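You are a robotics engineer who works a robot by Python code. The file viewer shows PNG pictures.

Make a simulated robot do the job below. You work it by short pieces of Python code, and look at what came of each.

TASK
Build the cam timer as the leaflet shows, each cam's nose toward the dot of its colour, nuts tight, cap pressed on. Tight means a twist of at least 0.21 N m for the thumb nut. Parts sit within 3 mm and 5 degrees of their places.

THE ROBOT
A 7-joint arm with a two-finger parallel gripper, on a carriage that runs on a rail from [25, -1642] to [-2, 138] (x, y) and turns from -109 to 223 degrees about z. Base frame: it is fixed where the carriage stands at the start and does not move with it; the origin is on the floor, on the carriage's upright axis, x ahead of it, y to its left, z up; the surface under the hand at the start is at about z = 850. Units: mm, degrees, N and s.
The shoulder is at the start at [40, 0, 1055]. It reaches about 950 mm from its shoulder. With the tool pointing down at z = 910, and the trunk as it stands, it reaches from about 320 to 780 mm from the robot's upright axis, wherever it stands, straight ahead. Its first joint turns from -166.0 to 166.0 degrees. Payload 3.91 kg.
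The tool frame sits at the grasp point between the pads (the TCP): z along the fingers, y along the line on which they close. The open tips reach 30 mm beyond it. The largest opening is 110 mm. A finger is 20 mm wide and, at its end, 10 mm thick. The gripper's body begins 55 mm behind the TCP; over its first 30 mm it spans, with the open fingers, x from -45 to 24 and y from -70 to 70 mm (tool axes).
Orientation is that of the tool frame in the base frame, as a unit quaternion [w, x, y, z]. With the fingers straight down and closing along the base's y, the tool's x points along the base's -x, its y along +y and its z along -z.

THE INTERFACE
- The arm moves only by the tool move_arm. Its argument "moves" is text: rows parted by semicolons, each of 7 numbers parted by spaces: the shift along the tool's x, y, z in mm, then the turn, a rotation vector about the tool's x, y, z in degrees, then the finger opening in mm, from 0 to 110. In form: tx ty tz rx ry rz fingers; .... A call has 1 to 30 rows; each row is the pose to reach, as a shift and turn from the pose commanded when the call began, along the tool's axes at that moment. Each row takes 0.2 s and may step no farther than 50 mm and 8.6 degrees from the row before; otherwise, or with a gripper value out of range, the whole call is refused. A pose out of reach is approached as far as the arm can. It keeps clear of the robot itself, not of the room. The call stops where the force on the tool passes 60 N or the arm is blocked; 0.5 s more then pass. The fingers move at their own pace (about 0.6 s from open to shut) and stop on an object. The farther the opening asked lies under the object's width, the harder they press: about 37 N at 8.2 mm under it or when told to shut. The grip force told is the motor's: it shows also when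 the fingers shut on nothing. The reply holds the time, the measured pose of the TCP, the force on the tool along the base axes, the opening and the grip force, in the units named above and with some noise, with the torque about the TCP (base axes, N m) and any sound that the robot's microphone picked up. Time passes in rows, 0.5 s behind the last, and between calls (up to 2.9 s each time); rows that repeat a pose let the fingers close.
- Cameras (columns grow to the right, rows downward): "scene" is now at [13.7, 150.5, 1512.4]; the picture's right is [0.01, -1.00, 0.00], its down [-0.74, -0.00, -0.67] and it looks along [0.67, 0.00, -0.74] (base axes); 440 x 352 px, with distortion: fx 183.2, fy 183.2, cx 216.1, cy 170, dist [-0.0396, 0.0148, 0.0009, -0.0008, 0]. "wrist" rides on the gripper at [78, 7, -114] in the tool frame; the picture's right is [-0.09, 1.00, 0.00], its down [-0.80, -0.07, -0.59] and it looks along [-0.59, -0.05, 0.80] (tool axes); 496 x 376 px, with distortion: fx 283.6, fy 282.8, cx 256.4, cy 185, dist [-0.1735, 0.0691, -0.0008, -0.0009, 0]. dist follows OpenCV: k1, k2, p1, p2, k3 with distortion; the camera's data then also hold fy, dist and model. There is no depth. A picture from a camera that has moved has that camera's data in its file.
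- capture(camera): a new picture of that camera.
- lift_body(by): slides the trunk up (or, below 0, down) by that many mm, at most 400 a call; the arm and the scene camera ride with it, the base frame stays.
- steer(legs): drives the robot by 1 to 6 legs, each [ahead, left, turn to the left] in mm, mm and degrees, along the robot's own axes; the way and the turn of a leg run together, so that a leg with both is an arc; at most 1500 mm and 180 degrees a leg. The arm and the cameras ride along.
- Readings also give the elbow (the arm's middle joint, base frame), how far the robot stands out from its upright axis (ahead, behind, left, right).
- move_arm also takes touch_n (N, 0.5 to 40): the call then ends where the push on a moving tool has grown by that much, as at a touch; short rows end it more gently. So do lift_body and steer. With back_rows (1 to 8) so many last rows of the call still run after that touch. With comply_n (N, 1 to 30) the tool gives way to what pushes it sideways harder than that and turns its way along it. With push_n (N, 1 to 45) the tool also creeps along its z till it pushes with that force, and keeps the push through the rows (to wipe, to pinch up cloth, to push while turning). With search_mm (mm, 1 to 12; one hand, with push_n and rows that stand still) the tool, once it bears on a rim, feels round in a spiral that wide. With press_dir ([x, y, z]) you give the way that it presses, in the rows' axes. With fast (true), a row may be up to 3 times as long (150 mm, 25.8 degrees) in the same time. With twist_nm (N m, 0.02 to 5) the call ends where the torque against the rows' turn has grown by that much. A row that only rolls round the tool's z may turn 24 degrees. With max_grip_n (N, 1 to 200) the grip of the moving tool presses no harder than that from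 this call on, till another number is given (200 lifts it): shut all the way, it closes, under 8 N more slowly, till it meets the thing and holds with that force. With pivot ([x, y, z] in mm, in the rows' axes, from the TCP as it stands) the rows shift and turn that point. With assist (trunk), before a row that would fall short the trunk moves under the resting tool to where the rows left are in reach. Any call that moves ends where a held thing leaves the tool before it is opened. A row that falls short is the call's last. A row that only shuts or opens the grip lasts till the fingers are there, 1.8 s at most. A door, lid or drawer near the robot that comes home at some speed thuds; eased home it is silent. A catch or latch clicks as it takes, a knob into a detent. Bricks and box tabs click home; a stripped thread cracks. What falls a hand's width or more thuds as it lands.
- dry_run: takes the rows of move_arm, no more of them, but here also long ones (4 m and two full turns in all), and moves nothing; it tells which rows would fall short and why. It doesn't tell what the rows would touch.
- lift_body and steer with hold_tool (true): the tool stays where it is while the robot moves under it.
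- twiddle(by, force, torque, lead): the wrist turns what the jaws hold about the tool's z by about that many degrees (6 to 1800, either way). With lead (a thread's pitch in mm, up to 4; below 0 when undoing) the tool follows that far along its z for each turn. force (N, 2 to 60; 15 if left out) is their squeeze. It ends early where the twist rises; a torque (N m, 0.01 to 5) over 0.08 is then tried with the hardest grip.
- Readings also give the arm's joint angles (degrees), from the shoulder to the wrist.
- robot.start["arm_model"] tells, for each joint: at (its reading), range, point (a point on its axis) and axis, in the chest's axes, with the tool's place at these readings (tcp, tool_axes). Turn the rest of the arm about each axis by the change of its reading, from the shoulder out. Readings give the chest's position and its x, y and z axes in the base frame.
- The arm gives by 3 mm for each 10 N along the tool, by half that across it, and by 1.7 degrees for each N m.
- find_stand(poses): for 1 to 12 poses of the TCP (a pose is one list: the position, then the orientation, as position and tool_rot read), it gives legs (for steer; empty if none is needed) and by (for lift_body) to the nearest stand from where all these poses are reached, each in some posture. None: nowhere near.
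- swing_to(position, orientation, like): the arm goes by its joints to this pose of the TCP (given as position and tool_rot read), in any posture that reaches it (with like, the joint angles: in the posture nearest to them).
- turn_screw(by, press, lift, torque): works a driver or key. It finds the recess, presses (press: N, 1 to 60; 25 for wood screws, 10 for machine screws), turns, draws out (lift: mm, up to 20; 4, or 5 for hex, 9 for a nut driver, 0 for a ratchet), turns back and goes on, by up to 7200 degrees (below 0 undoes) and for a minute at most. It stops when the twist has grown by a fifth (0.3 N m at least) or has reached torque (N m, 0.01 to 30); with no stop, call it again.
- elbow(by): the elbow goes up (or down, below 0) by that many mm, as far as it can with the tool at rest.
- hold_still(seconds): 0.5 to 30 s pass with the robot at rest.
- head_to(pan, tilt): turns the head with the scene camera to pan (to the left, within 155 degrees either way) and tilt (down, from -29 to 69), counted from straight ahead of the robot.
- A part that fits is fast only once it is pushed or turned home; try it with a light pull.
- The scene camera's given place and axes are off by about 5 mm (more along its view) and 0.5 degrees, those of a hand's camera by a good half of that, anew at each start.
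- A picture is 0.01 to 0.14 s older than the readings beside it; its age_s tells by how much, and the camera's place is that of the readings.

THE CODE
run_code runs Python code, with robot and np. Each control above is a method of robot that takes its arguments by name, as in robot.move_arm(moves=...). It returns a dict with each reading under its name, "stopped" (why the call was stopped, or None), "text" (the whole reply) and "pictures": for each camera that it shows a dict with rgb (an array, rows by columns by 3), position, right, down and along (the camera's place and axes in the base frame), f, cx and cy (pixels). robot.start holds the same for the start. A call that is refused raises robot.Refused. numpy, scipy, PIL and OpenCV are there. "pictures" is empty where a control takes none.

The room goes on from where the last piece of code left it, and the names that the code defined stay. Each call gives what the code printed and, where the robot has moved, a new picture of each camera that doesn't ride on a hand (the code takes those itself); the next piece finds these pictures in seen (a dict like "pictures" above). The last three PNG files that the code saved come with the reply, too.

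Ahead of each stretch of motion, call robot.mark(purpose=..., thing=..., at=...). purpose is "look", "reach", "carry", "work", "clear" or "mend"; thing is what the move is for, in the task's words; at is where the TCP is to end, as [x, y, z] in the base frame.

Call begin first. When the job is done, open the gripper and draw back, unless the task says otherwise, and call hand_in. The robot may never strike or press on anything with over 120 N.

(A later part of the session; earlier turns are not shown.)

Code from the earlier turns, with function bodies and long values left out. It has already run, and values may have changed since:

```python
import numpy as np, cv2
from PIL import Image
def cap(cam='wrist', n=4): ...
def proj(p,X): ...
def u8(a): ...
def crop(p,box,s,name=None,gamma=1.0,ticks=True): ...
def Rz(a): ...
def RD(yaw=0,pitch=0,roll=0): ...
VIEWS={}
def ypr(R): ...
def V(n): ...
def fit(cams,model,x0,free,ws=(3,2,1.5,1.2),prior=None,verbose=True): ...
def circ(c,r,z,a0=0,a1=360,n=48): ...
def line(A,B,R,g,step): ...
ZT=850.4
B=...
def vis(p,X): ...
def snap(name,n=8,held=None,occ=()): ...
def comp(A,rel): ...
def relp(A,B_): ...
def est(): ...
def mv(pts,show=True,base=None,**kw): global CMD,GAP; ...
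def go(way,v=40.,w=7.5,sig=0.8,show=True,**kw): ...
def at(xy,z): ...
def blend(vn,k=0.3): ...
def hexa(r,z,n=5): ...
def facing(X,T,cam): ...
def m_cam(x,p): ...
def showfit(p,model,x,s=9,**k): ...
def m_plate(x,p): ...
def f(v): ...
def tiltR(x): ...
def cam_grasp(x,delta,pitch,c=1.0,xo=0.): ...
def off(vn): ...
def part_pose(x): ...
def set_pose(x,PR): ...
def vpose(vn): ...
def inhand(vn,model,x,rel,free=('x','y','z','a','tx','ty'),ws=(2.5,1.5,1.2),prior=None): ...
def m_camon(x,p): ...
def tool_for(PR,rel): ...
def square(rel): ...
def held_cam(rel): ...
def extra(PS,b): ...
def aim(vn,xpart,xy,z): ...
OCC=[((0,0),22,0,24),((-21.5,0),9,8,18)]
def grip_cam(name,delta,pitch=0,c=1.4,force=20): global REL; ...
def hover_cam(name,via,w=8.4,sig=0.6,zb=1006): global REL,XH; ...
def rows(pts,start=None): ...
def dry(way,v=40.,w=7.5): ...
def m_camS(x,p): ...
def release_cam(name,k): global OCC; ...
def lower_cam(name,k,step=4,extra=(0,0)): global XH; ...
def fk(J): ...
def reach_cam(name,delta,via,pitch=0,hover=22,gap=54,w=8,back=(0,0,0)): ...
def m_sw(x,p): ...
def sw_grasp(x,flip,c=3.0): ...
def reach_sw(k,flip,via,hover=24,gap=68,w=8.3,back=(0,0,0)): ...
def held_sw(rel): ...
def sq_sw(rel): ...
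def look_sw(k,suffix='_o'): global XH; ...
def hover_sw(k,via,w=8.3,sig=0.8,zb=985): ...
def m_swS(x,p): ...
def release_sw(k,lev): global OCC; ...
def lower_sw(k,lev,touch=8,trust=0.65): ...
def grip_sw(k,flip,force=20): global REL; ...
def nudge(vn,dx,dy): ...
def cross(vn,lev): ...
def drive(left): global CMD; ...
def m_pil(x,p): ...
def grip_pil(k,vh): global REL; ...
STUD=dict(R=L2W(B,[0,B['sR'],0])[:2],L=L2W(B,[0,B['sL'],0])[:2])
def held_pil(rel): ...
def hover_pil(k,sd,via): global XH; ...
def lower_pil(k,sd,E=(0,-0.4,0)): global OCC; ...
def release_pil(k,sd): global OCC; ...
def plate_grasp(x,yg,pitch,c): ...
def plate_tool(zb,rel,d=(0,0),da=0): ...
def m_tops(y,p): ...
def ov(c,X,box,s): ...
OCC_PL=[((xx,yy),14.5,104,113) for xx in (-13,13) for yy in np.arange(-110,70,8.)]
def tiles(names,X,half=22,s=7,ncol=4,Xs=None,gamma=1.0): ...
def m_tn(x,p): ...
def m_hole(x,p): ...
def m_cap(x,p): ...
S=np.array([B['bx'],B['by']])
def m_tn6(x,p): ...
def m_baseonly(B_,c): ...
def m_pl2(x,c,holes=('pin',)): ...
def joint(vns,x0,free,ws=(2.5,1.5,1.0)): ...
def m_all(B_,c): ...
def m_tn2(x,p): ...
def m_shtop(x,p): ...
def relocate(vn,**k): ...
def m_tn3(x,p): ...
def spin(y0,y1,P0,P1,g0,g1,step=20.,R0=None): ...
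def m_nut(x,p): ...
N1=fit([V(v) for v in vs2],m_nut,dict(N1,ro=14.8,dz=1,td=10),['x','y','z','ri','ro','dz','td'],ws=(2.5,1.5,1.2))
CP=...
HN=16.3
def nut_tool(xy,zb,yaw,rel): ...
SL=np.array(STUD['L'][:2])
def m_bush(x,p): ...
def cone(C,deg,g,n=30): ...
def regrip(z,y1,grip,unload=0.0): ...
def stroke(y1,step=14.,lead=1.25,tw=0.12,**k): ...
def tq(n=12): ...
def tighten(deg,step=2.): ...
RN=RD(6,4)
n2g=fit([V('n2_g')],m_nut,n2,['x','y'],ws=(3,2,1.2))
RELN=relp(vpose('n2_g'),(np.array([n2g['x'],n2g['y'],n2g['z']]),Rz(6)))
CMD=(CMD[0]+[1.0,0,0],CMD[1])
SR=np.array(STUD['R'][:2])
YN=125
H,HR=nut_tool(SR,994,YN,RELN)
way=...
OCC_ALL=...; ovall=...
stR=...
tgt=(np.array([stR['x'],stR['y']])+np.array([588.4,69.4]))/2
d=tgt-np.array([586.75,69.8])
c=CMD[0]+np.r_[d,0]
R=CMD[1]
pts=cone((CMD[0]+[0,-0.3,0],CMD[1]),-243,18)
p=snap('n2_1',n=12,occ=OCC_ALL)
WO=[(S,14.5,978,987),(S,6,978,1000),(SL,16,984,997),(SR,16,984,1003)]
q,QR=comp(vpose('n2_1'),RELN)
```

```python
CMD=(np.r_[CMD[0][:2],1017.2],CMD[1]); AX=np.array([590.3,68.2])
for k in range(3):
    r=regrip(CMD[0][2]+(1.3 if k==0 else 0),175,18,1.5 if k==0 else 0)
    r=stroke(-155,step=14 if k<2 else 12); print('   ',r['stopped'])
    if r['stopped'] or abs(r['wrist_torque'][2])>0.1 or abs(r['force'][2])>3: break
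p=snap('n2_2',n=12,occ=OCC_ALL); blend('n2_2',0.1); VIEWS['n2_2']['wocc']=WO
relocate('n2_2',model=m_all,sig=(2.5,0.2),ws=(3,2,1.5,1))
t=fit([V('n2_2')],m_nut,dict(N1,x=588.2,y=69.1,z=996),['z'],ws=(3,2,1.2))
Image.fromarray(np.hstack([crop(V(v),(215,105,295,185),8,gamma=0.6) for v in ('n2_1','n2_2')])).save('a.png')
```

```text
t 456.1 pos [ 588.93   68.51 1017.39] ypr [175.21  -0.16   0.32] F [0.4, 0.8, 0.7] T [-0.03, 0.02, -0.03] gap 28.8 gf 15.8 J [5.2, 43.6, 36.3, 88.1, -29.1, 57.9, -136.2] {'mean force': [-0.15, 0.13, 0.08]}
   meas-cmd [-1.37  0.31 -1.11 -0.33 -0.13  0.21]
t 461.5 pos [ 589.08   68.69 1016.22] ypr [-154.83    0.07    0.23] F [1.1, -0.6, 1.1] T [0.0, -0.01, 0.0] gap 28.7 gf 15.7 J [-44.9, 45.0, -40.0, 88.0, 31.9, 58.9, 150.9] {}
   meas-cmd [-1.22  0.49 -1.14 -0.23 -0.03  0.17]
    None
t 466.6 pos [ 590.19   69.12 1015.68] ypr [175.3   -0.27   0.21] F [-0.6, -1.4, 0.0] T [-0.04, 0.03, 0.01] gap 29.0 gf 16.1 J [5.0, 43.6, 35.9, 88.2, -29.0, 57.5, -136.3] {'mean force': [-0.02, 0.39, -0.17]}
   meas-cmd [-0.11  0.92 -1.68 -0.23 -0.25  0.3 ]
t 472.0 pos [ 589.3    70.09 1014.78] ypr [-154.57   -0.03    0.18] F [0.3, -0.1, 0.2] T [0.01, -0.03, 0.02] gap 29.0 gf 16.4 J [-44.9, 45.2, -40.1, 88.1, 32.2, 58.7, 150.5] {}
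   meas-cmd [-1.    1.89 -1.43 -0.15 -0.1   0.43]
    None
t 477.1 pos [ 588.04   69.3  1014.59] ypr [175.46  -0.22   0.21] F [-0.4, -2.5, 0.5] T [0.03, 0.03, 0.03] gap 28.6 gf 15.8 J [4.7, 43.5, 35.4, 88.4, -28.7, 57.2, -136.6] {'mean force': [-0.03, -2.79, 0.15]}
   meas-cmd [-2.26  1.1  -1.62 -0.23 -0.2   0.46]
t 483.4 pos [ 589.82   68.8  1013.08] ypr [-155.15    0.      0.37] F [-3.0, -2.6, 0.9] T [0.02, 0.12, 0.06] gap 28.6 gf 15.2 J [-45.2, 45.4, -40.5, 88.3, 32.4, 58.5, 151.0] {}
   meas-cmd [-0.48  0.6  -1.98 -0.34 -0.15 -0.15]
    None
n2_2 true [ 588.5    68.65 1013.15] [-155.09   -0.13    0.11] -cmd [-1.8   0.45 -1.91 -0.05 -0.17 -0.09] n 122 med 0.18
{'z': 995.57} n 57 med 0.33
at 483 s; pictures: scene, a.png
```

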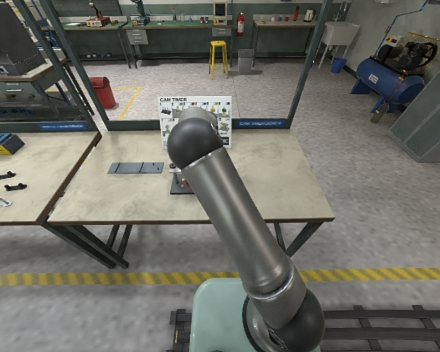

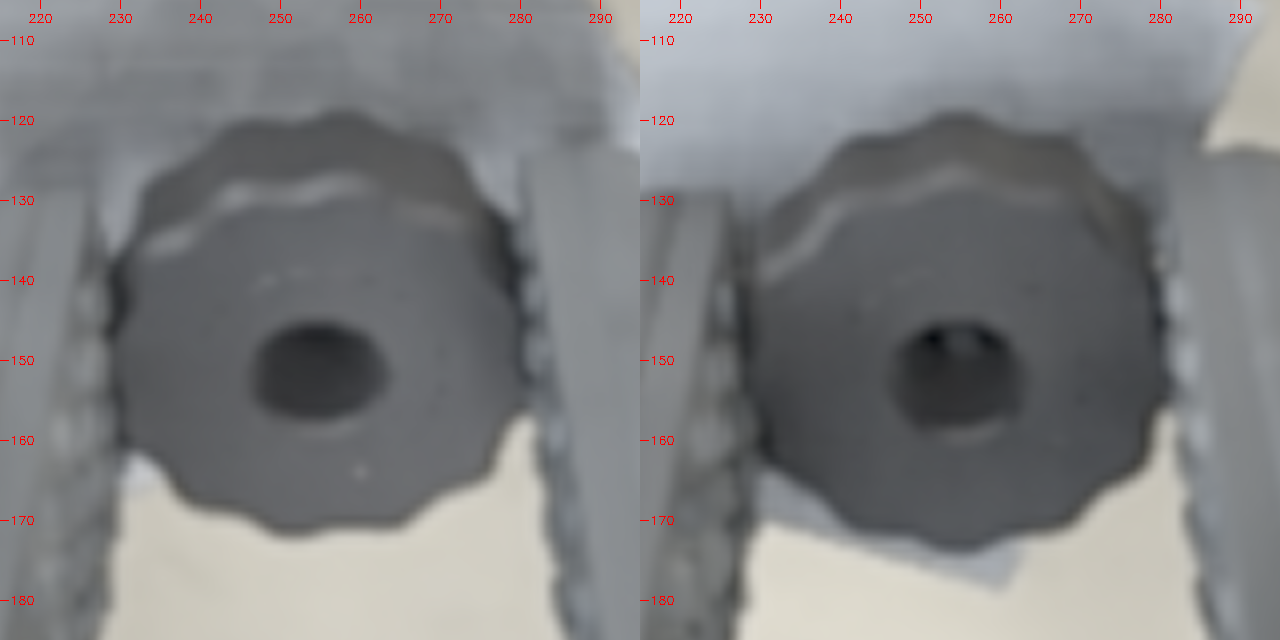

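```python
AX=np.array([590.15,67.9])
r=regrip(CMD[0][2],140,30)
r=stroke(-95,step=8.2,tw=0.15); print(r['text'][:300])
```

```text
t 488.0 pos [ 589.28   68.56 1013.82] ypr [140.56  -0.11   0.12] F [-0.3, -0.2, 0.8] T [0.02, 0.02, -0.01] gap 28.7 gf 29.1 J [-0.1, 41.7, 27.6, 88.2, -22.1, 55.6, -106.2] {'mean force': [0.43, -0.61, 0.28]}
   meas-cmd [-0.87  0.66 -1.25 -0.17 -0.01  0.56]
t 494.2 pos [ 588.89   69.62 1013.28] ypr [-74.66   0.09  -0.08] F [-1.1, -0.8, -0.2] T [-0.03, -0.06, -0.13] gap 28.7 gf 28.9 J [-33.3, 40.5, -21.6, 88.2, 17.0, 54.5, 81.0] {}
STOP: stopped in row 28: the torque grew by the amount asked; the commanded pose is now the measured one
   meas-cmd [-1.26  1.72 -1.04 -0.11  0.06  0.08]
time: 494.2
position: [588.7, 69.8, 1012.5]
tool_rot: [0.0, 0.607, 0.795, -0.001]
force: [-1.1, -0.8, -0.2]
wrist_torque: [-0.03, -0.06, -0.13]
finger_gap: 28.7
gripper_force: 28.9
joint angles: [-33.3, 40.5, -21.6, 88.2, 17.0, 54.5, 81.0]
elbow: [274.2, 24.7, 1399.6]
joints allow a turn about the t
at 494 s; pictures: scene
```

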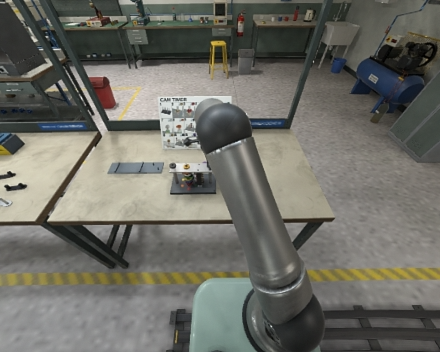

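```python
CMD=est()
r=tighten(9)
```

```text
yaw -82.67 T [-0.04, -0.1, 0.3] F [0.9, -0.6, -0.1] gap 28.7 None []
at 495 s; pictures: scene
```

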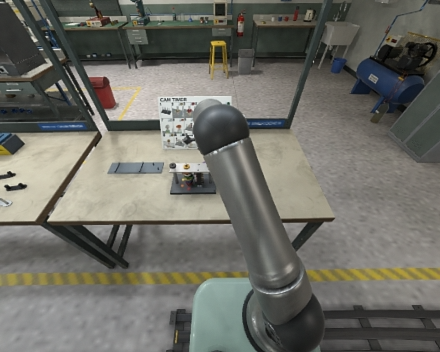

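```python
r=tighten(2)
```

```text
yaw -84.51 T [-0.01, 0.03, 0.3] F [1.0, -0.9, -0.3] gap 28.7 None []
at 496 s; pictures: scene
```

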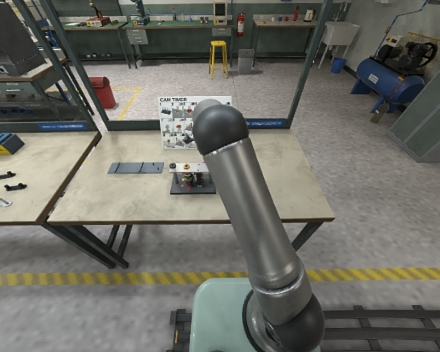

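```python
robot.mark(purpose='clear',thing='thumb nut',at=[float(CMD[0][0]),float(CMD[0][1]),1045.])
r=mv([(CMD[0],CMD[1],42),(CMD[0],CMD[1],42)])
p=snap('n2_r',n=12,occ=OCC_ALL); blend('n2_r',0.1); VIEWS['n2_r']['wocc']=WO
relocate('n2_r',model=m_all,sig=(2,0.4),ws=(3,2,1.5,1))
t=fit([V('n2_r')],m_nut,dict(N1,x=588.3,y=69.1,z=995.5),['z'],ws=(3,2,1.2))
ovall('n2_r',(0,0,496,240),2.8)
c=CMD[0]; GC=np.array([CP['x'],CP['y'],ZT+4.5+30]); print(GC)
way=[(at(c,1040),CMD[1],42),([650,85,1036],RD(-45),40),([712,102,975],RD(0),38),(GC+[0,0,48],RD(15),38),(GC+[0,0,28],RD(15),38,15)]
dry(way+[(GC,RD(15),38)])
```

```text
t 496.9 pos [ 588.49   69.28 1012.58] ypr [-85.13   0.18  -0.06] F [0.4, 0.6, -0.1] T [-0.04, 0.01, -0.04] gap 41.9 gf 0.0 J [-34.9, 41.0, -23.9, 88.2, 18.9, 54.9, 90.1] {'mean force': [0.1, -0.05, 0.12]}
   meas-cmd [-0.4  -0.35 -0.69 -0.09 -0.03  0.54]
n2_r true [ 588.62   68.59 1012.37] [-85.15   0.13  -0.06] -cmd [-0.27 -1.03 -0.91 -0.04 -0.03  0.51] n 84 med 0.49
{'z': 995.97} n 88 med 0.24
[725.36 106.4  884.9 ]
every row is in reach
at 497 s; pictures: scene, f.png
```

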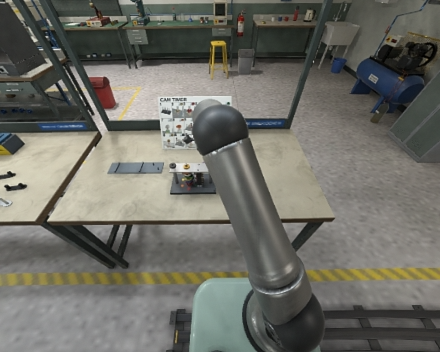

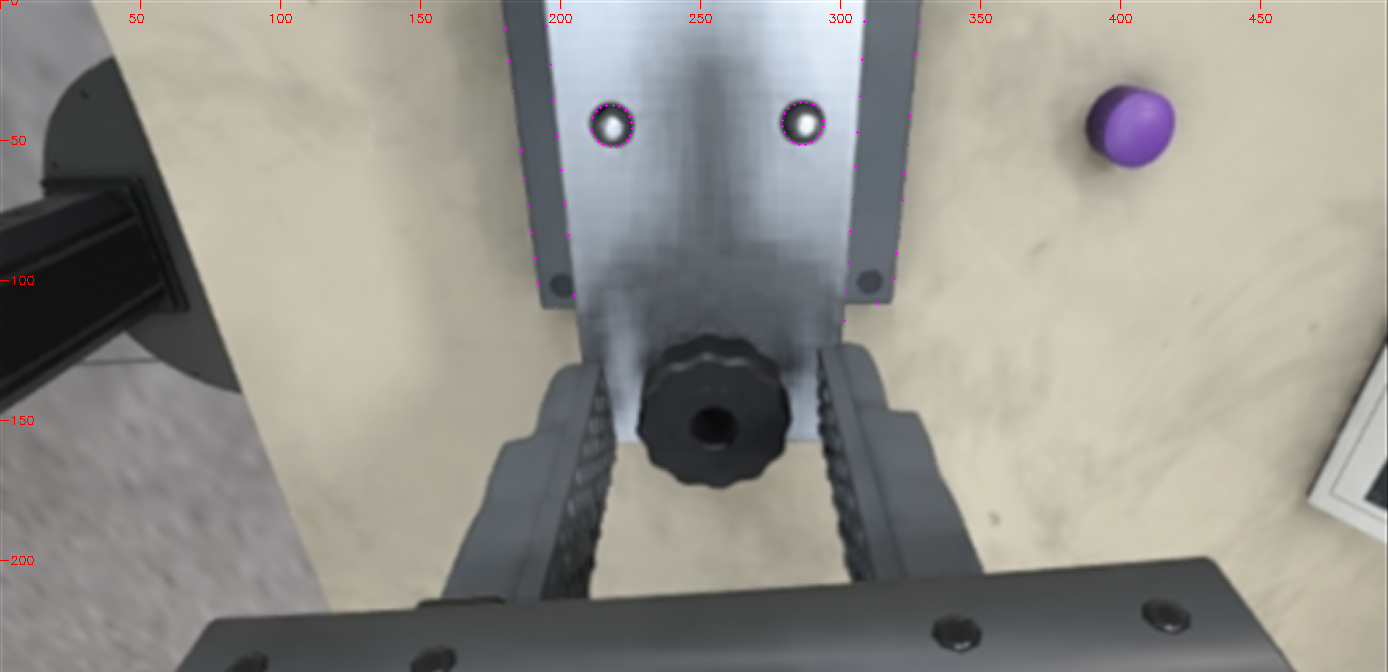

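```python
CMD=(CMD[0]+[-0.3,-0.5,-0.8],Rz(0.5)@CMD[1]); c=CMD[0]; RC=RD(15)
way=[(at(c,1040),CMD[1],42),([650,85,1036],RD(-45),40),([712,102,975],RD(0),38),(GC+[0,0,48],RC,38),(GC+[0,0,28],RC,38,15)]
robot.mark(purpose='reach',thing='cap',at=[float(v) for v in GC])
go(way)
p=snap('c_h',n=10); blend('c_h',0.2)
cp=fit([V('c_h')],m_cap,CP,['x','y'],ws=(4,2.5,1.2)); print(off('c_h'))
Image.fromarray(u8(p['rgb'])).resize((1240,940),Image.BICUBIC).save('w.png')
Image.fromarray(tiles(['c_h'],GC-[0,0,26],half=36,s=10,ncol=1,gamma=0.8,Xs=lambda c:m_cap(cp,c)[0])).save('a.png')
```

```text
t 500.9 pos [725.53 107.34 912.93] ypr [14.81 -0.11 -0.17] F [-0.3, -0.4, -0.1] T [-0.02, -0.02, 0.01] gap 38.9 gf 0.0 J [-18.8, 71.2, -1.9, 40.9, 1.7, 68.1, 2.6] {}
   meas-cmd [ 0.17  0.93  0.03 -0.19  0.06 -0.19]
{'x': 725.35, 'y': 106.08} n 48 med 0.20
[-0.14 -0.75 -0.02]
at 501 s; pictures: scene, w.png, a.png
```

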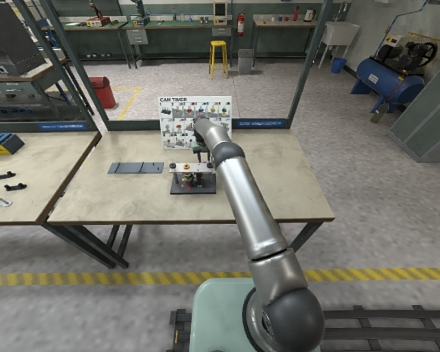

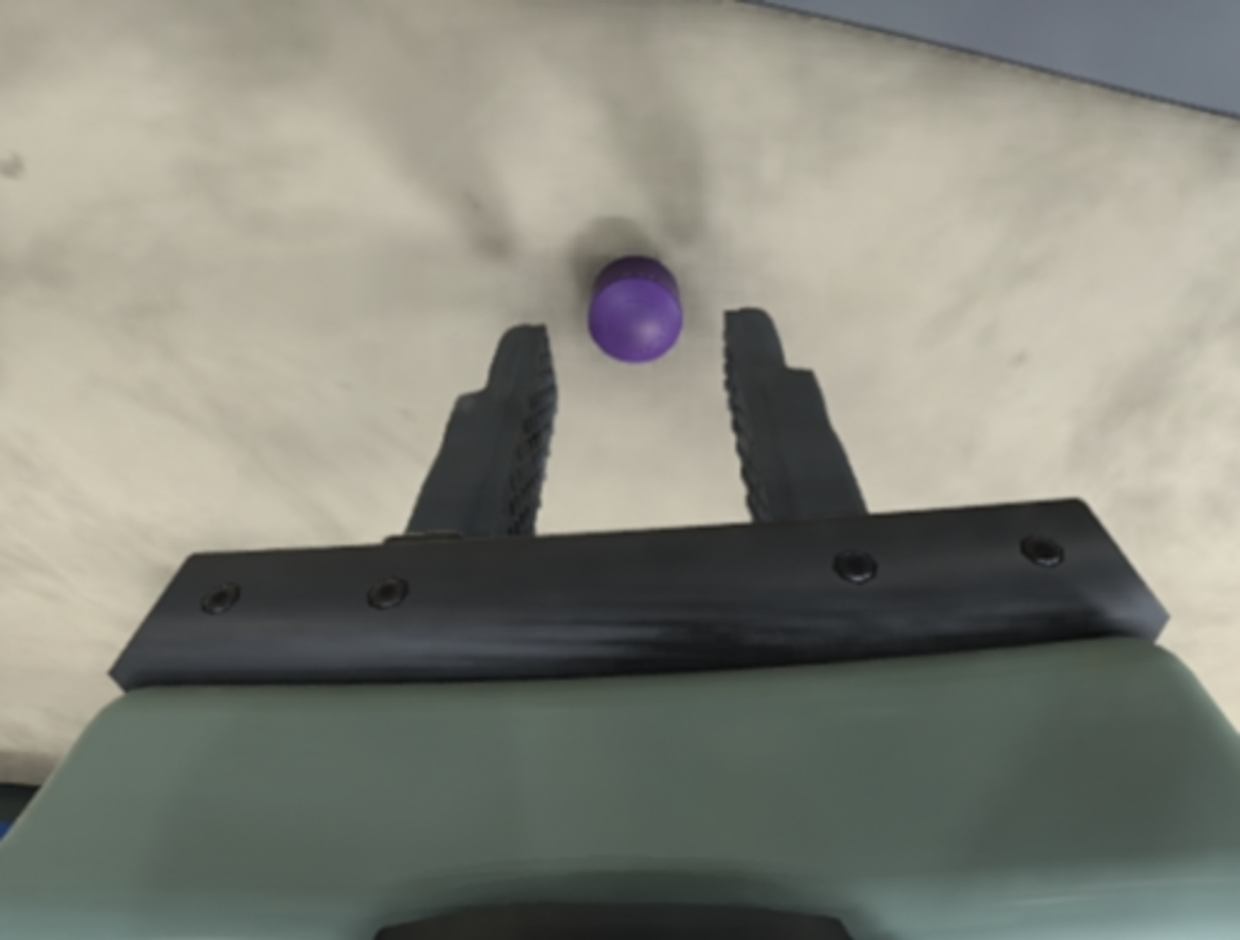

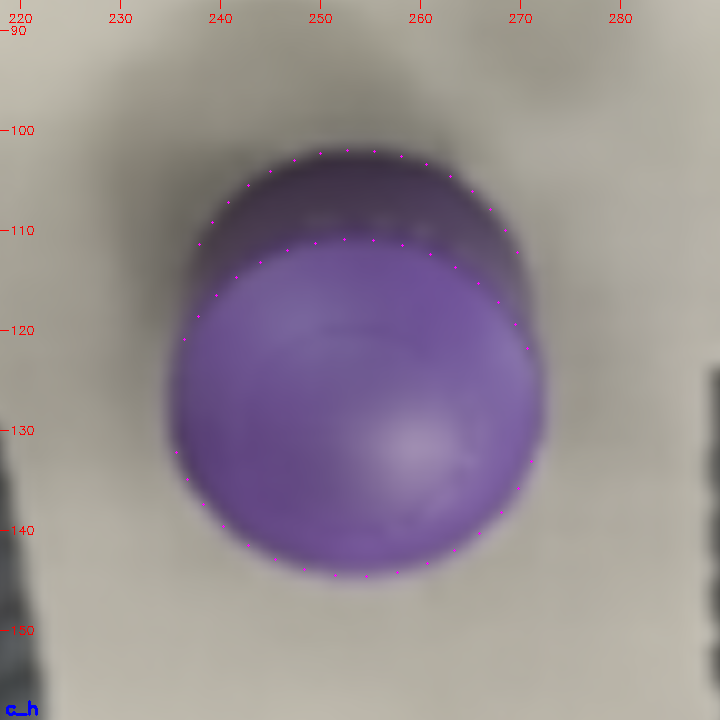

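```python
T=np.array([cp['x'],cp['y'],GC[2]])+off('c_h')
r=go([(T+[0,0,8],RC,35,12),(T,RC,33,6)],touch_n=5)
if not r['stopped']:
    r=mv([(T,RC,26),(T,RC,12),(T,RC,12)],max_grip_n=200)
p=snap('c_g',n=10); blend('c_g',0.2)
cg=fit([V('c_g')],m_cap,cp,['x','y'],ws=(3,2,1.2)); P,R=vpose('c_g'); print(R.T@(np.array([cg['x'],cg['y'],cg['z']])-P))
Image.fromarray(tiles(['c_g'],GC-[0,0,26],half=40,s=10,ncol=1,gamma=0.8,Xs=lambda c:m_cap(cg,c)[0])).save('a.png')
```

```text
t 502.7 pos [723.92 107.24 885.6 ] ypr [14.75 -0.09 -0.15] F [-0.3, 0.9, 0.0] T [0.01, 0.0, 0.04] gap 32.8 gf 0.0 J [-18.7, 73.3, -1.8, 41.1, 1.7, 65.7, 2.6] {}
   meas-cmd [-1.3   1.91  0.73 -0.17  0.05 -0.25]
t 503.5 pos [724.99 105.78 886.12] ypr [14.8  -0.08 -0.19] F [0.0, 0.5, -1.0] T [-0.01, 0.0, 0.0] gap 22.9 gf 37.2 J [-18.7, 73.4, -1.8, 40.8, 1.7, 66.0, 2.5] {'mean force': [0.04, -0.33, 0.28]}
   meas-cmd [-0.23  0.45  1.24 -0.21  0.03 -0.2 ]
{'x': 725.96, 'y': 105.99} n 33 med 0.36
[-0.99  0.1  19.84]
at 504 s; pictures: scene, a.png
```

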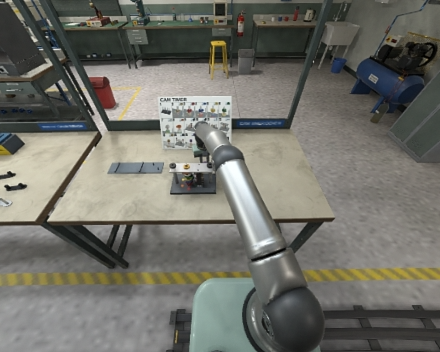

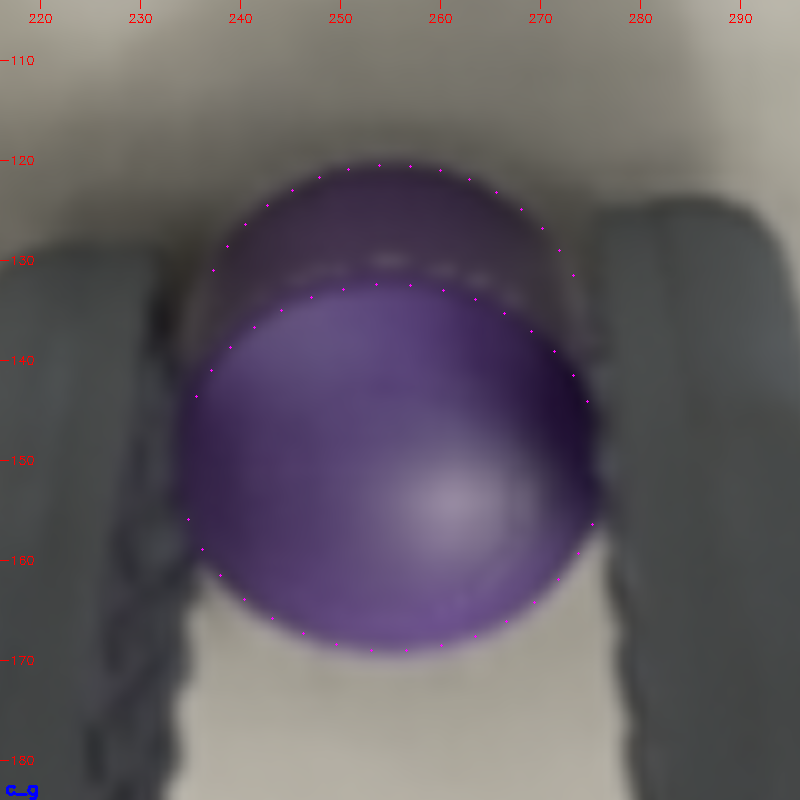

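```python
RELC=(np.array([-0.8,0.1,19.5]),vpose('c_g')[1].T); HC=15.8
SC=np.array([587.0,177.6])
H,HR=tool_for((at(SC,1004.5+HC),Rz(10)),RELC); print(H,ypr(HR))
c=CMD[0]
way=[(c+[-1,0,25],RC,12,20),([690,124,1000],RD(18),12),([635,153,1060],RD(22),12),(H+[6,-3,18],HR,12),(H+[0,0,9],HR,12,20),(H,HR,12,8)]
if dry(way):
    robot.mark(purpose='carry',thing='cap',at=[float(v) for v in H-[0,0,18]])
    go(way)
    OCC_ALL=OCC+OCC_PL+[((0,B['sL']),16,113,130),((0,B['sR']),16,113,130)]
    p=snap('c_o',n=12,occ=OCC_ALL); blend('c_o',0.2)
    WO=[(S,14.5,978,987),(S,6,978,1000),(SL,16,984,997),(SR,16,984,997)]; VIEWS['c_o']['wocc']=WO+[(S,12.5,1003,1021)]
    relocate('c_o',model=m_all,sig=(1.5,0.15),ws=(4,3,2,1.5,1))
    q,QR=comp(vpose('c_o'),RELC); print('cap',q,QR[:,2])
    co=fit([V('c_o')],m_cap,dict(CP,x=q[0],y=q[1],z=q[2],zb=q[2]-15.6),['x','y'],ws=(2,1.2))
    def m_bush2(x,p):
        cam=p['position']; c=(x['x'],x['y']); a=np.degrees(np.arctan2(cam[1]-c[1],cam[0]-c[0]))
        L=[circ(c,x['ro'],x['z']-x['td'],a-70,a+70,n=24),circ(c,x['ro']-0.3,x['z'],a-60,a+60,n=20)]
        X=np.vstack([l[0] for l in L]);T=np.vstack([l[1] for l in L]); return X,T,np.ones(len(X))
    bu=fit([V('c_o')],m_bush2,dict(x=SC[0],y=SC[1],z=986,td=7,ro=14),['x','y'],ws=(2,1.2))
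    ovall('c_o',(60,0,440,225),3.6)
    Image.fromarray(tiles(['c_o'],q-[0,0,16],half=45,s=10,ncol=1,gamma=0.8,Xs=lambda c:np.vstack([m_cap(co,c)[0],m_bush2(bu,c)[0]]))).save('a.png')
```

```text
[ 586.31  177.23 1039.8 ] [24.84 -0.07 -0.15]
every row is in reach
t 506.1 pos [ 586.92  176.74 1041.74] ypr [24.61 -0.28 -0.07] F [0.0, 0.6, 0.6] T [0.03, 0.01, -0.02] gap 22.9 gf 36.7 J [-27.8, 42.6, 0.7, 76.1, -0.6, 61.5, 3.8] {}
   meas-cmd [ 0.6  -0.49  1.94 -0.02  0.23 -0.23]
c_o true [ 586.61  176.05 1042.1 ] [24.69 -0.16  0.08] -cmd [ 0.29 -1.18  2.3   0.17  0.18 -0.15] n 147 med 0.15
cap [ 587.23  176.48 1022.6 ] [ 0. -0.  1.]
{'x': 587.28, 'y': 176.49} n 31 med 0.28
{'x': 587.25, 'y': 177.15} n 43 med 0.31
at 506 s; pictures: scene, f.png, a.png
```

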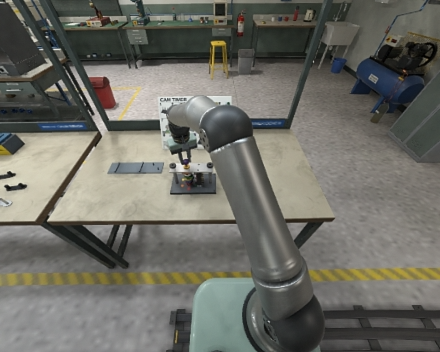

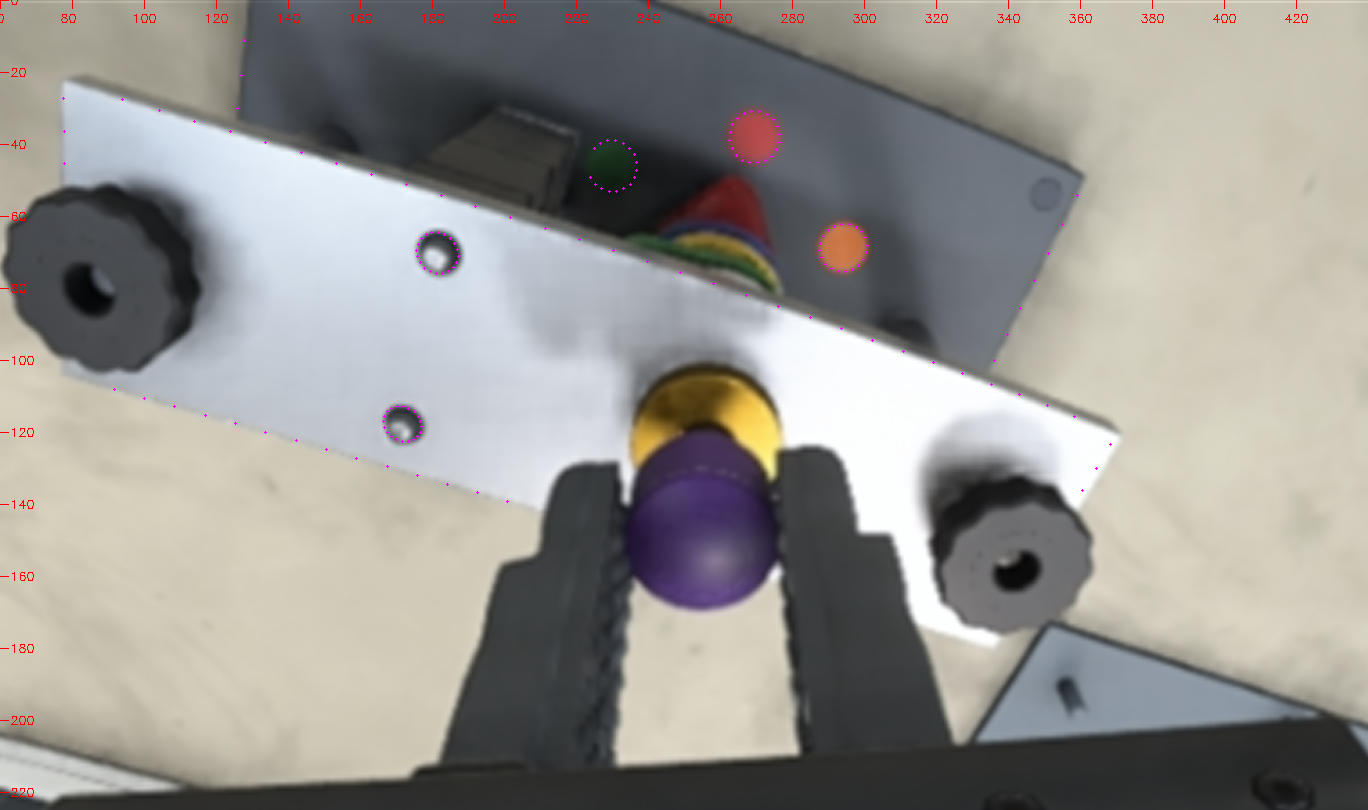

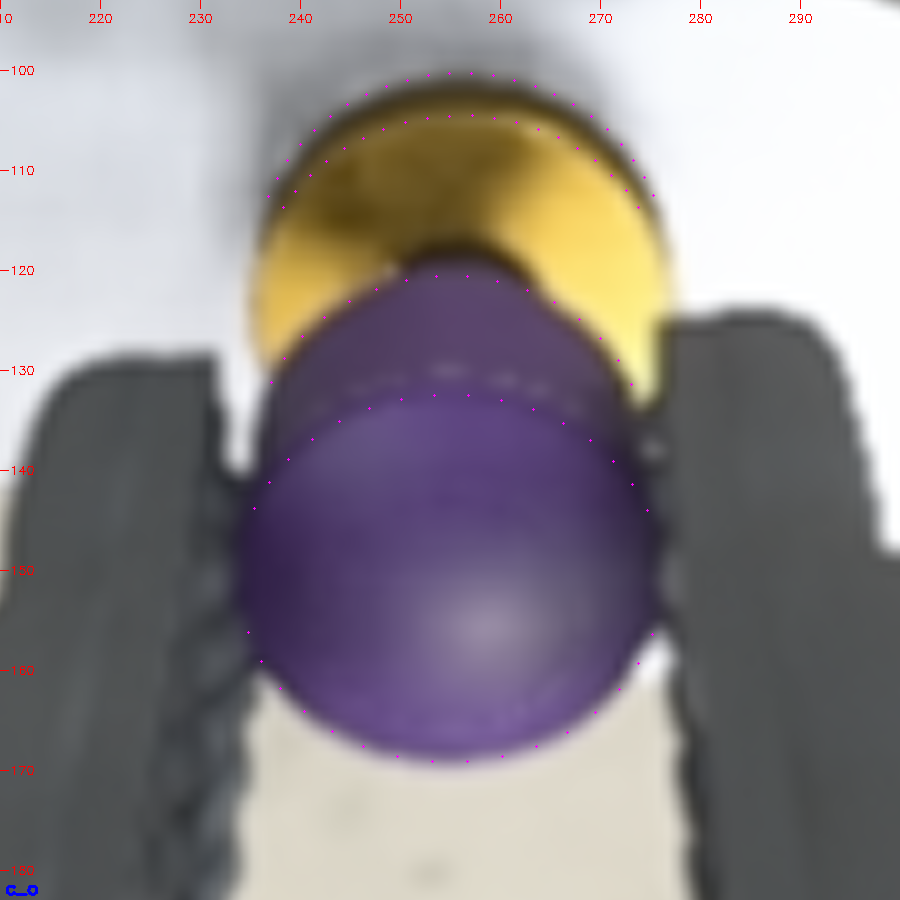

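```python
c=CMD[0]+np.array([-0.1,0.85,0]); R=CMD[1]
pts=line(CMD[0],c+[0,0,-5],R,12,1.7)+line(c+[0,0,-5],c+[0,0,-22],R,12,1.0)
r=mv(pts,touch_n=6); print(r['text'][:260])
p=snap('c_d',n=12,occ=OCC_ALL); blend('c_d',0.2); VIEWS['c_d']['wocc']=WO+[(S,12.5,988,1012)]
relocate('c_d',model=m_all,sig=(1.5,0.15),ws=(3,2,1.5,1))
q,QR=comp(vpose('c_d'),RELC); print('cap',q,'bottom',q[2]-HC)
Image.fromarray(np.hstack([crop(V(v),(215,95,295,185),8,gamma=0.7) for v in ('c_o','c_d')])).save('a.png')
```

```text
t 510.5 pos [ 586.    177.23 1023.96] ypr [24.52 -0.28 -0.17] F [0.4, -2.5, 0.8] T [-0.09, -0.01, 0.0] gap 22.9 gf 37.0 J [-28.0, 43.9, 0.6, 76.8, -0.7, 59.7, 4.0] {}
STOP: stopped in row 19: the force on the tool changed by as much as was asked; the commanded pose now lies on the row's line, as far along as the tool got
   meas-cmd [-0.22 -0.85 -0.   -0.1   0.19 -0.32]
time: 510.5
position: [586.7, 177.7, 1024.6]
tool_rot: [-0.002, -0.212, 0.977, -0.002]
force: [0.4, -2.5, 0.8]
wrist_torque: [-0.09, -0.01, 0.0]
finger_gap: 22.9
gripper_force: 37.0
joint angles: [-28.0, 43.9, 0.6, 76.8, -0.7, 59.7, 4.0]
elbow: [294.8, 20.8, 1
c_d true [ 586.5   177.14 1024.5 ] [24.67 -0.17 -0.02] -cmd [ 0.29 -0.94  0.53  0.08  0.15 -0.17] n 144 med 0.14
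cap [ 587.14  177.54 1005.  ] bottom 989.195753502114
at 510 s; pictures: scene, a.png
```

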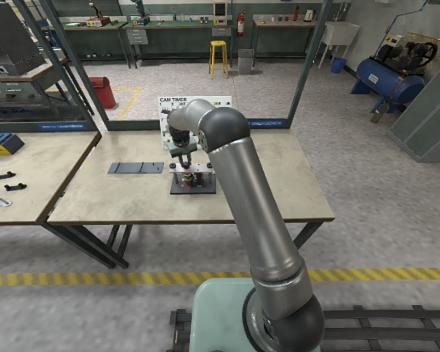

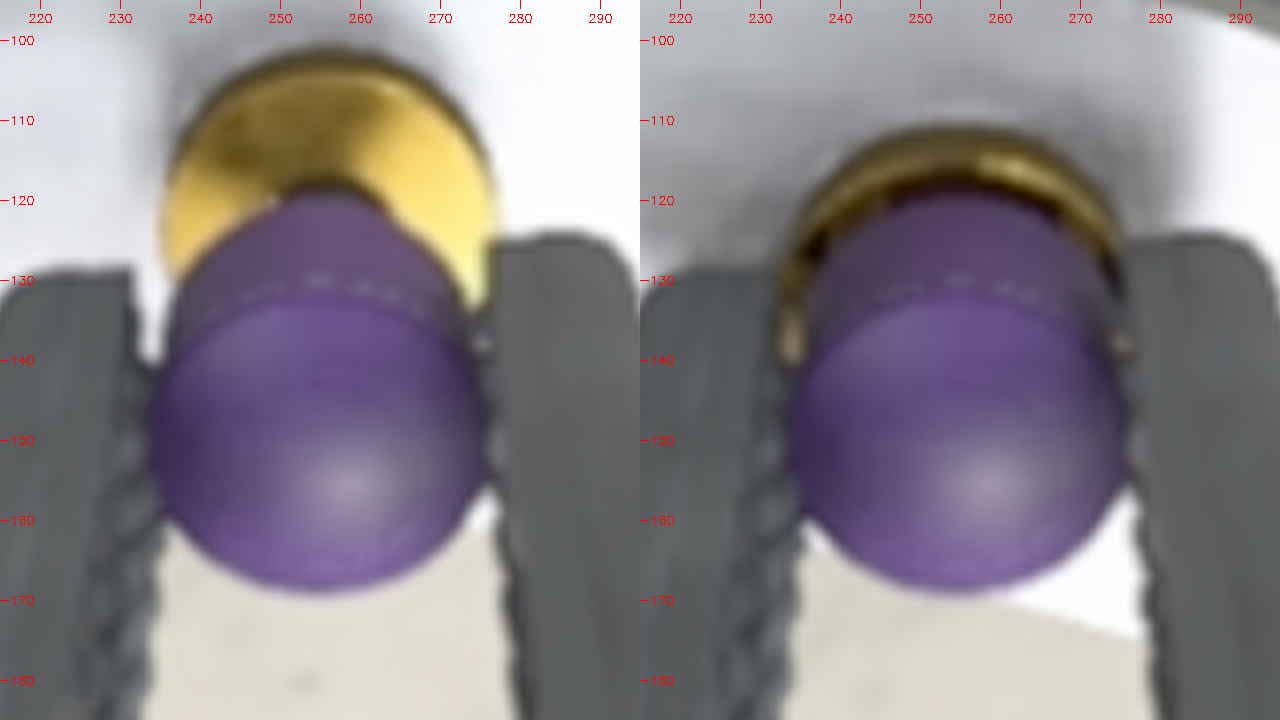

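```python
robot.mark(purpose='work',thing='cap',at=[float(SC[0]),float(SC[1]),1021.5])
c=CMD[0]+np.array([0.05,-0.35,0]); R=CMD[1]; CZ0=c.copy()
pts=line(c,c+[0,0,-12],R,12,1.2)+[(c+[0,0,-12],R,12)]*2
r=mv(pts); print(r['text'])
p=snap('c_p',n=12,occ=OCC_ALL); blend('c_p',0.0); VIEWS['c_p']['wocc']=WO+[(S,12.5,986,1008)]; VIEWS['c_p']['cmd']=vpose('c_p')
relocate('c_p',model=m_all,sig=(1.5,0.2),ws=(3,2,1.5,1))
q,QR=comp(vpose('c_p'),RELC); print('cap',q,'bottom',q[2]-HC)
Image.fromarray(np.hstack([crop(V(v),(215,95,295,185),8,gamma=0.7) for v in ('c_d','c_p')])).save('a.png')
```

```text
t 512.9 pos [ 586.28  176.61 1022.96] ypr [24.6   0.17 -0.15] F [-2.5, -3.8, 23.2] T [-0.09, 0.11, -0.04] gap 22.9 gf 36.4 J [-27.9, 43.9, 0.7, 77.1, -0.7, 58.9, 4.0] {'mean force': [-2.69, -4.97, 21.73], 'heard': 'snap'}
   meas-cmd [ 0.02 -1.12 11.    0.1  -0.21 -0.24]
time: 512.9
position: [586.6, 176.4, 1022.2]
tool_rot: [0.002, -0.213, 0.977, -0.002]
force: [-2.5, -3.8, 23.2]
mean force: [-2.69, -4.97, 21.73]
wrist_torque: [-0.09, 0.11, -0.04]
finger_gap: 22.9
gripper_force: 36.4
joint angles: [-27.9, 43.9, 0.7, 77.1, -0.7, 58.9, 4.0]
elbow: [300.0, 20.2, 1378.9]
joints allow a turn about the tool's z of: [200.0, -210.0]
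trunk travel left (down, up): [-577.0, 13.0]
robot x, y, heading: [0.5, -114.1, -0.3]
stands out: [639.0, 209.0, 464.0, 1740.0]
chest position: [0.3, -114.6, 1131.2]
chest axes: [[1.0, -0.0027, 0.0013], [0.0027, 1.0, 0.0009], [-0.0013, -0.0009, 1.0]]
head pan, tilt: [0.4, 47.9]
heard: snap
c_p true [ 586.35  176.45 1023.08] [24.6   0.31  0.05] -cmd [ 0.07 -0.16  0.13  0.25 -0.05  0.  ] n 144 med 0.14
cap [ 587.13  176.93 1003.59] bottom 987.7895788893424
at 513 s; pictures: scene, a.png
```

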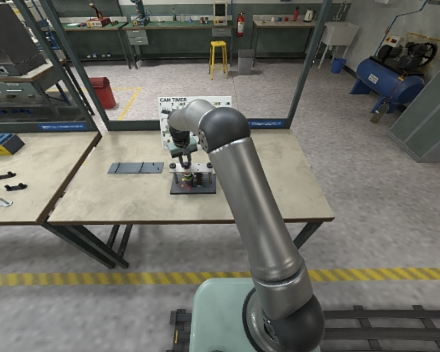

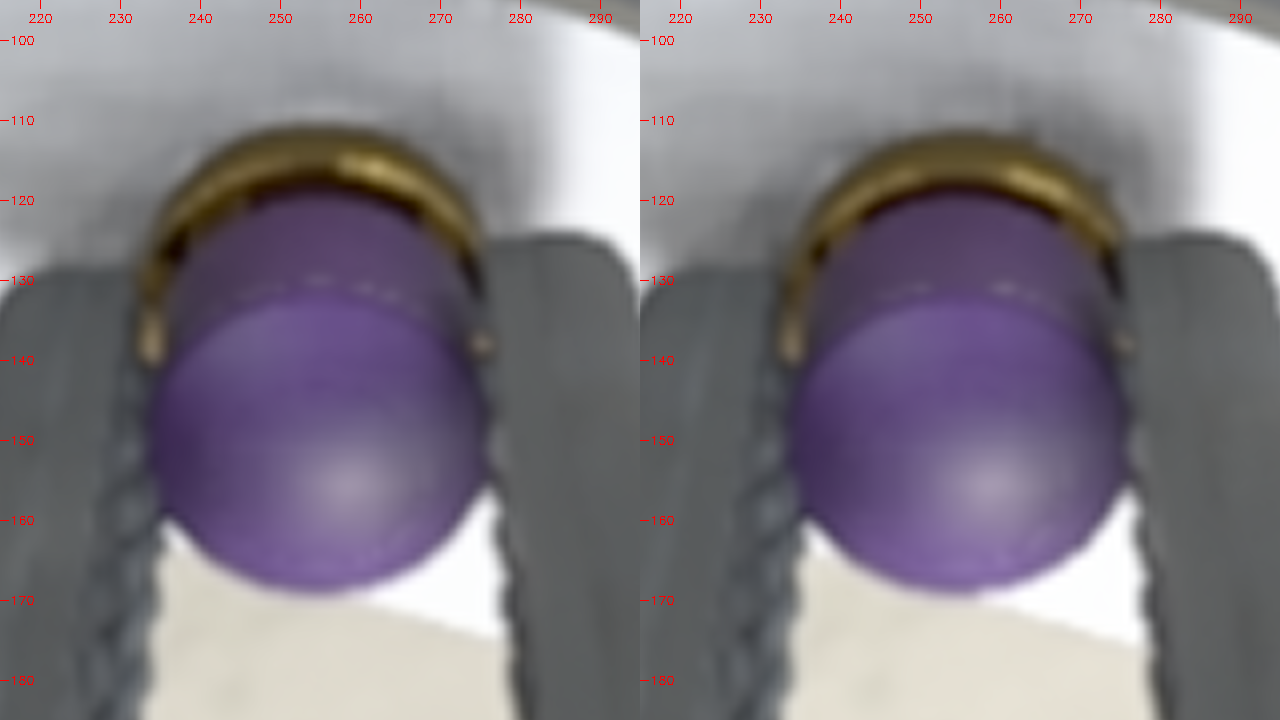

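```python
c=CMD[0]; T=CZ0+[0,-0.2,0.5]
pts=line(c,T-[0,0,2],R,12,3.5)+line(T-[0,0,2],T,R,12,1.0)+[(T,R,12)]*2
r=mv(pts); print(r['text'][:260], r.get('heard'))
p=snap('c_q',n=12,occ=OCC_ALL); blend('c_q',0.0); VIEWS['c_q']['wocc']=WO+[(S,12.5,986,1008)]; VIEWS['c_q']['cmd']=vpose('c_q')
relocate('c_q',model=m_all,sig=(1.5,0.2),ws=(3,2,1.5,1))
q,QR=comp(vpose('c_q'),RELC); print('cap',q,'bottom',q[2]-HC)
Image.fromarray(np.hstack([crop(V(v),(215,95,295,185),8,gamma=0.7) for v in ('c_p','c_q')])).save('a.png')
```

```text
t 514.6 pos [ 586.35  176.7  1022.39] ypr [24.66 -0.    0.05] F [0.5, -2.7, -2.2] T [0.15, 0.03, 0.01] gap 22.9 gf 37.3 J [-27.8, 43.7, 0.8, 77.3, -0.6, 59.0, 3.9] {'mean force': [-0.49, -3.42, -1.97]}
   meas-cmd [ 0.09 -0.83 -2.07  0.21  0.03 -0.18]
time: 514.6
position: [586.7, 176.4, 1022.2]
tool_rot: [0.0, -0.213, 0.977, 0.0]
force: [0.5, -2.7, -2.2]
mean force: [-0.49, -3.42, -1.97]
wrist_torque: [0.15, 0.03, 0.01]
finger_gap: 22.9
gripper_force: 37.3
joint angles: [-27.8, 43.7, 0.8, 77.3, -0.6, 59.0, None
c_q true [ 586.44  176.4  1023.01] [24.67  0.11  0.27] -cmd [ 0.09 -0.3   0.62  0.24 -0.01  0.01] n 147 med 0.14
cap [ 587.12  176.92 1003.51] bottom 987.7141240650893
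at 515 s; pictures: scene, a.png
```

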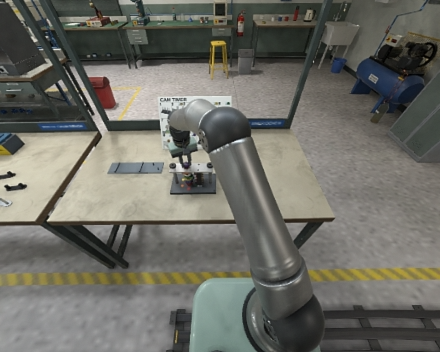

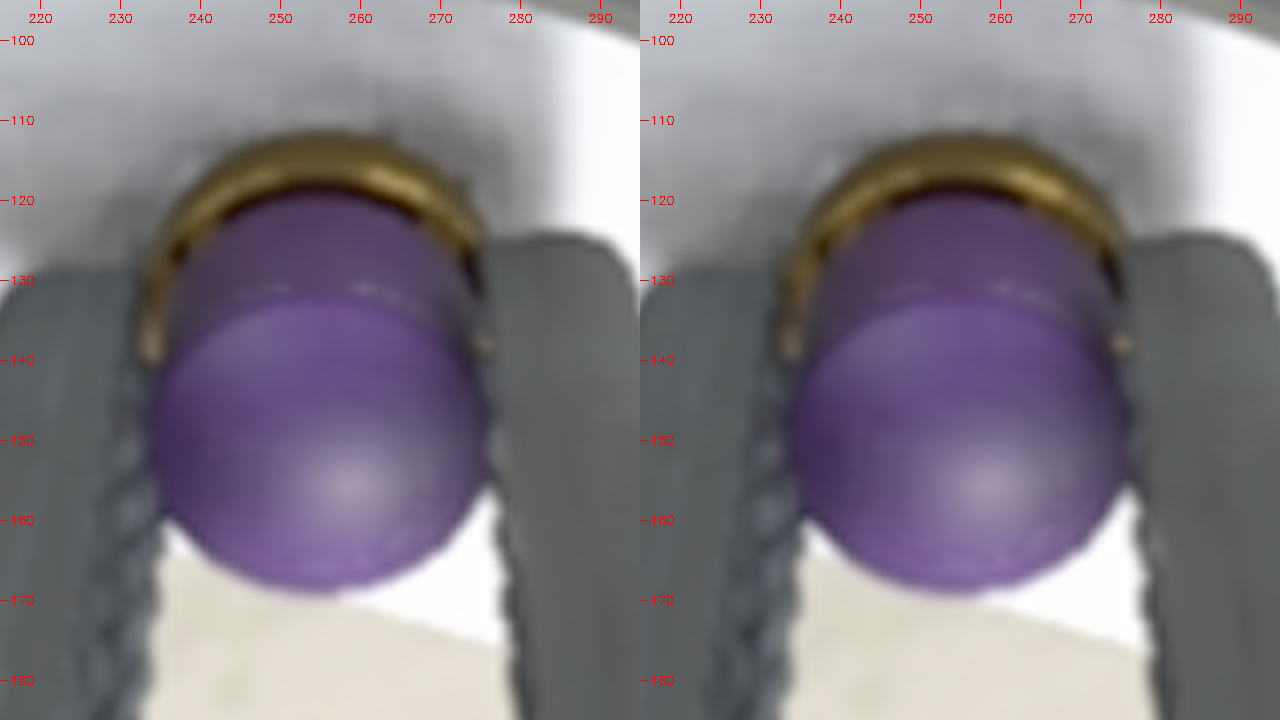

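```python
T=CMD[0]+[0,-0.5,1.1]
r=mv([(T,R,12)]*3); print(r.get('heard'))
p=snap('c_q2',n=12,occ=OCC_ALL); blend('c_q2',0.0); VIEWS['c_q2']['wocc']=WO+[(S,12.5,986,1008)]; VIEWS['c_q2']['cmd']=vpose('c_q2')
relocate('c_q2',model=m_all,sig=(1.5,0.2),ws=(3,2,1.5,1))
q,QR=comp(vpose('c_q2'),RELC); print('cap',q,'bottom',q[2]-HC)
```

```text
t 515.3 pos [ 586.35  176.61 1022.35] ypr [24.73 -0.06  0.23] F [0.2, -0.9, -6.6] T [0.17, 0.07, 0.03] gap 22.9 gf 36.7 J [-27.6, 43.7, 0.9, 77.3, -0.5, 59.0, 3.7] {'mean force': [-0.02, -2.05, -5.19]}
   meas-cmd [ 0.09 -0.42 -3.21  0.36  0.15 -0.11]
None
c_q2 true [ 586.46  176.29 1022.98] [24.73  0.06  0.42] -cmd [ 0.11 -0.32  0.63  0.21 -0.03 -0.  ] n 148 med 0.16
cap [ 587.11  176.86 1003.48] bottom 987.6815215344374
at 515 s; pictures: scene
```

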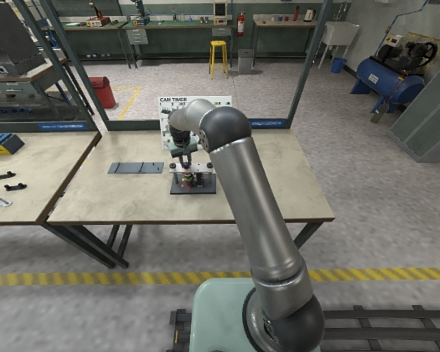

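```python
robot.mark(purpose='clear',thing='cap',at=[490.,150.,1100.])
c=CMD[0]+[0,0,-2.3]; R=CMD[1]
r=mv([(c,R,12),(c,R,36),(c,R,38)])
go([(at(c,1068),R,42),([490,150,1100],RD(0),95)])
p=snap('end',n=16,occ=OCC_ALL); blend('end',0.1); VIEWS['end']['wocc']=WO+[(S,12.5,986,1004)]
relocate('end',model=m_all,sig=(2,0.2),ws=(3,2,1.5,1))
crop(p,(110,50,390,225),5,name='a.png',gamma=0.75,ticks=False)
ps=cap('scene',16); crop(ps,(60,90,350,240),4.5,name='b.png',ticks=False)
```

```text
t 516.7 pos [ 586.99  177.01 1022.31] ypr [24.67 -0.15 -0.28] F [-0.5, 0.4, -0.3] T [0.02, -0.01, -0.03] gap 38.1 gf 0.1 J [-28.0, 43.8, 0.6, 77.0, -0.8, 59.4, 4.0] {'mean force': [-0.2, 0.02, 0.04]}
   meas-cmd [ 0.72 -0.02 -0.96 -0.15  0.02 -0.17]
t 518.6 pos [ 490.93  149.54 1098.21] ypr [-0.17  0.13 -0.05] F [-0.5, 0.1, -0.7] T [-0.03, 0.02, 0.01] gap 95.0 gf 0.0 J [-33.9, 24.8, -4.3, 97.0, 1.9, 58.1, 29.1] {}
   meas-cmd [ 0.93 -0.46 -1.79 -0.05 -0.13 -0.17]
end true [ 490.27  148.65 1099.29] [-0.17  0.09  0.14] -cmd [ 0.27 -1.35 -0.71  0.14 -0.09 -0.17] n 154 med 0.14
at 519 s; pictures: scene, a.png, b.png
```

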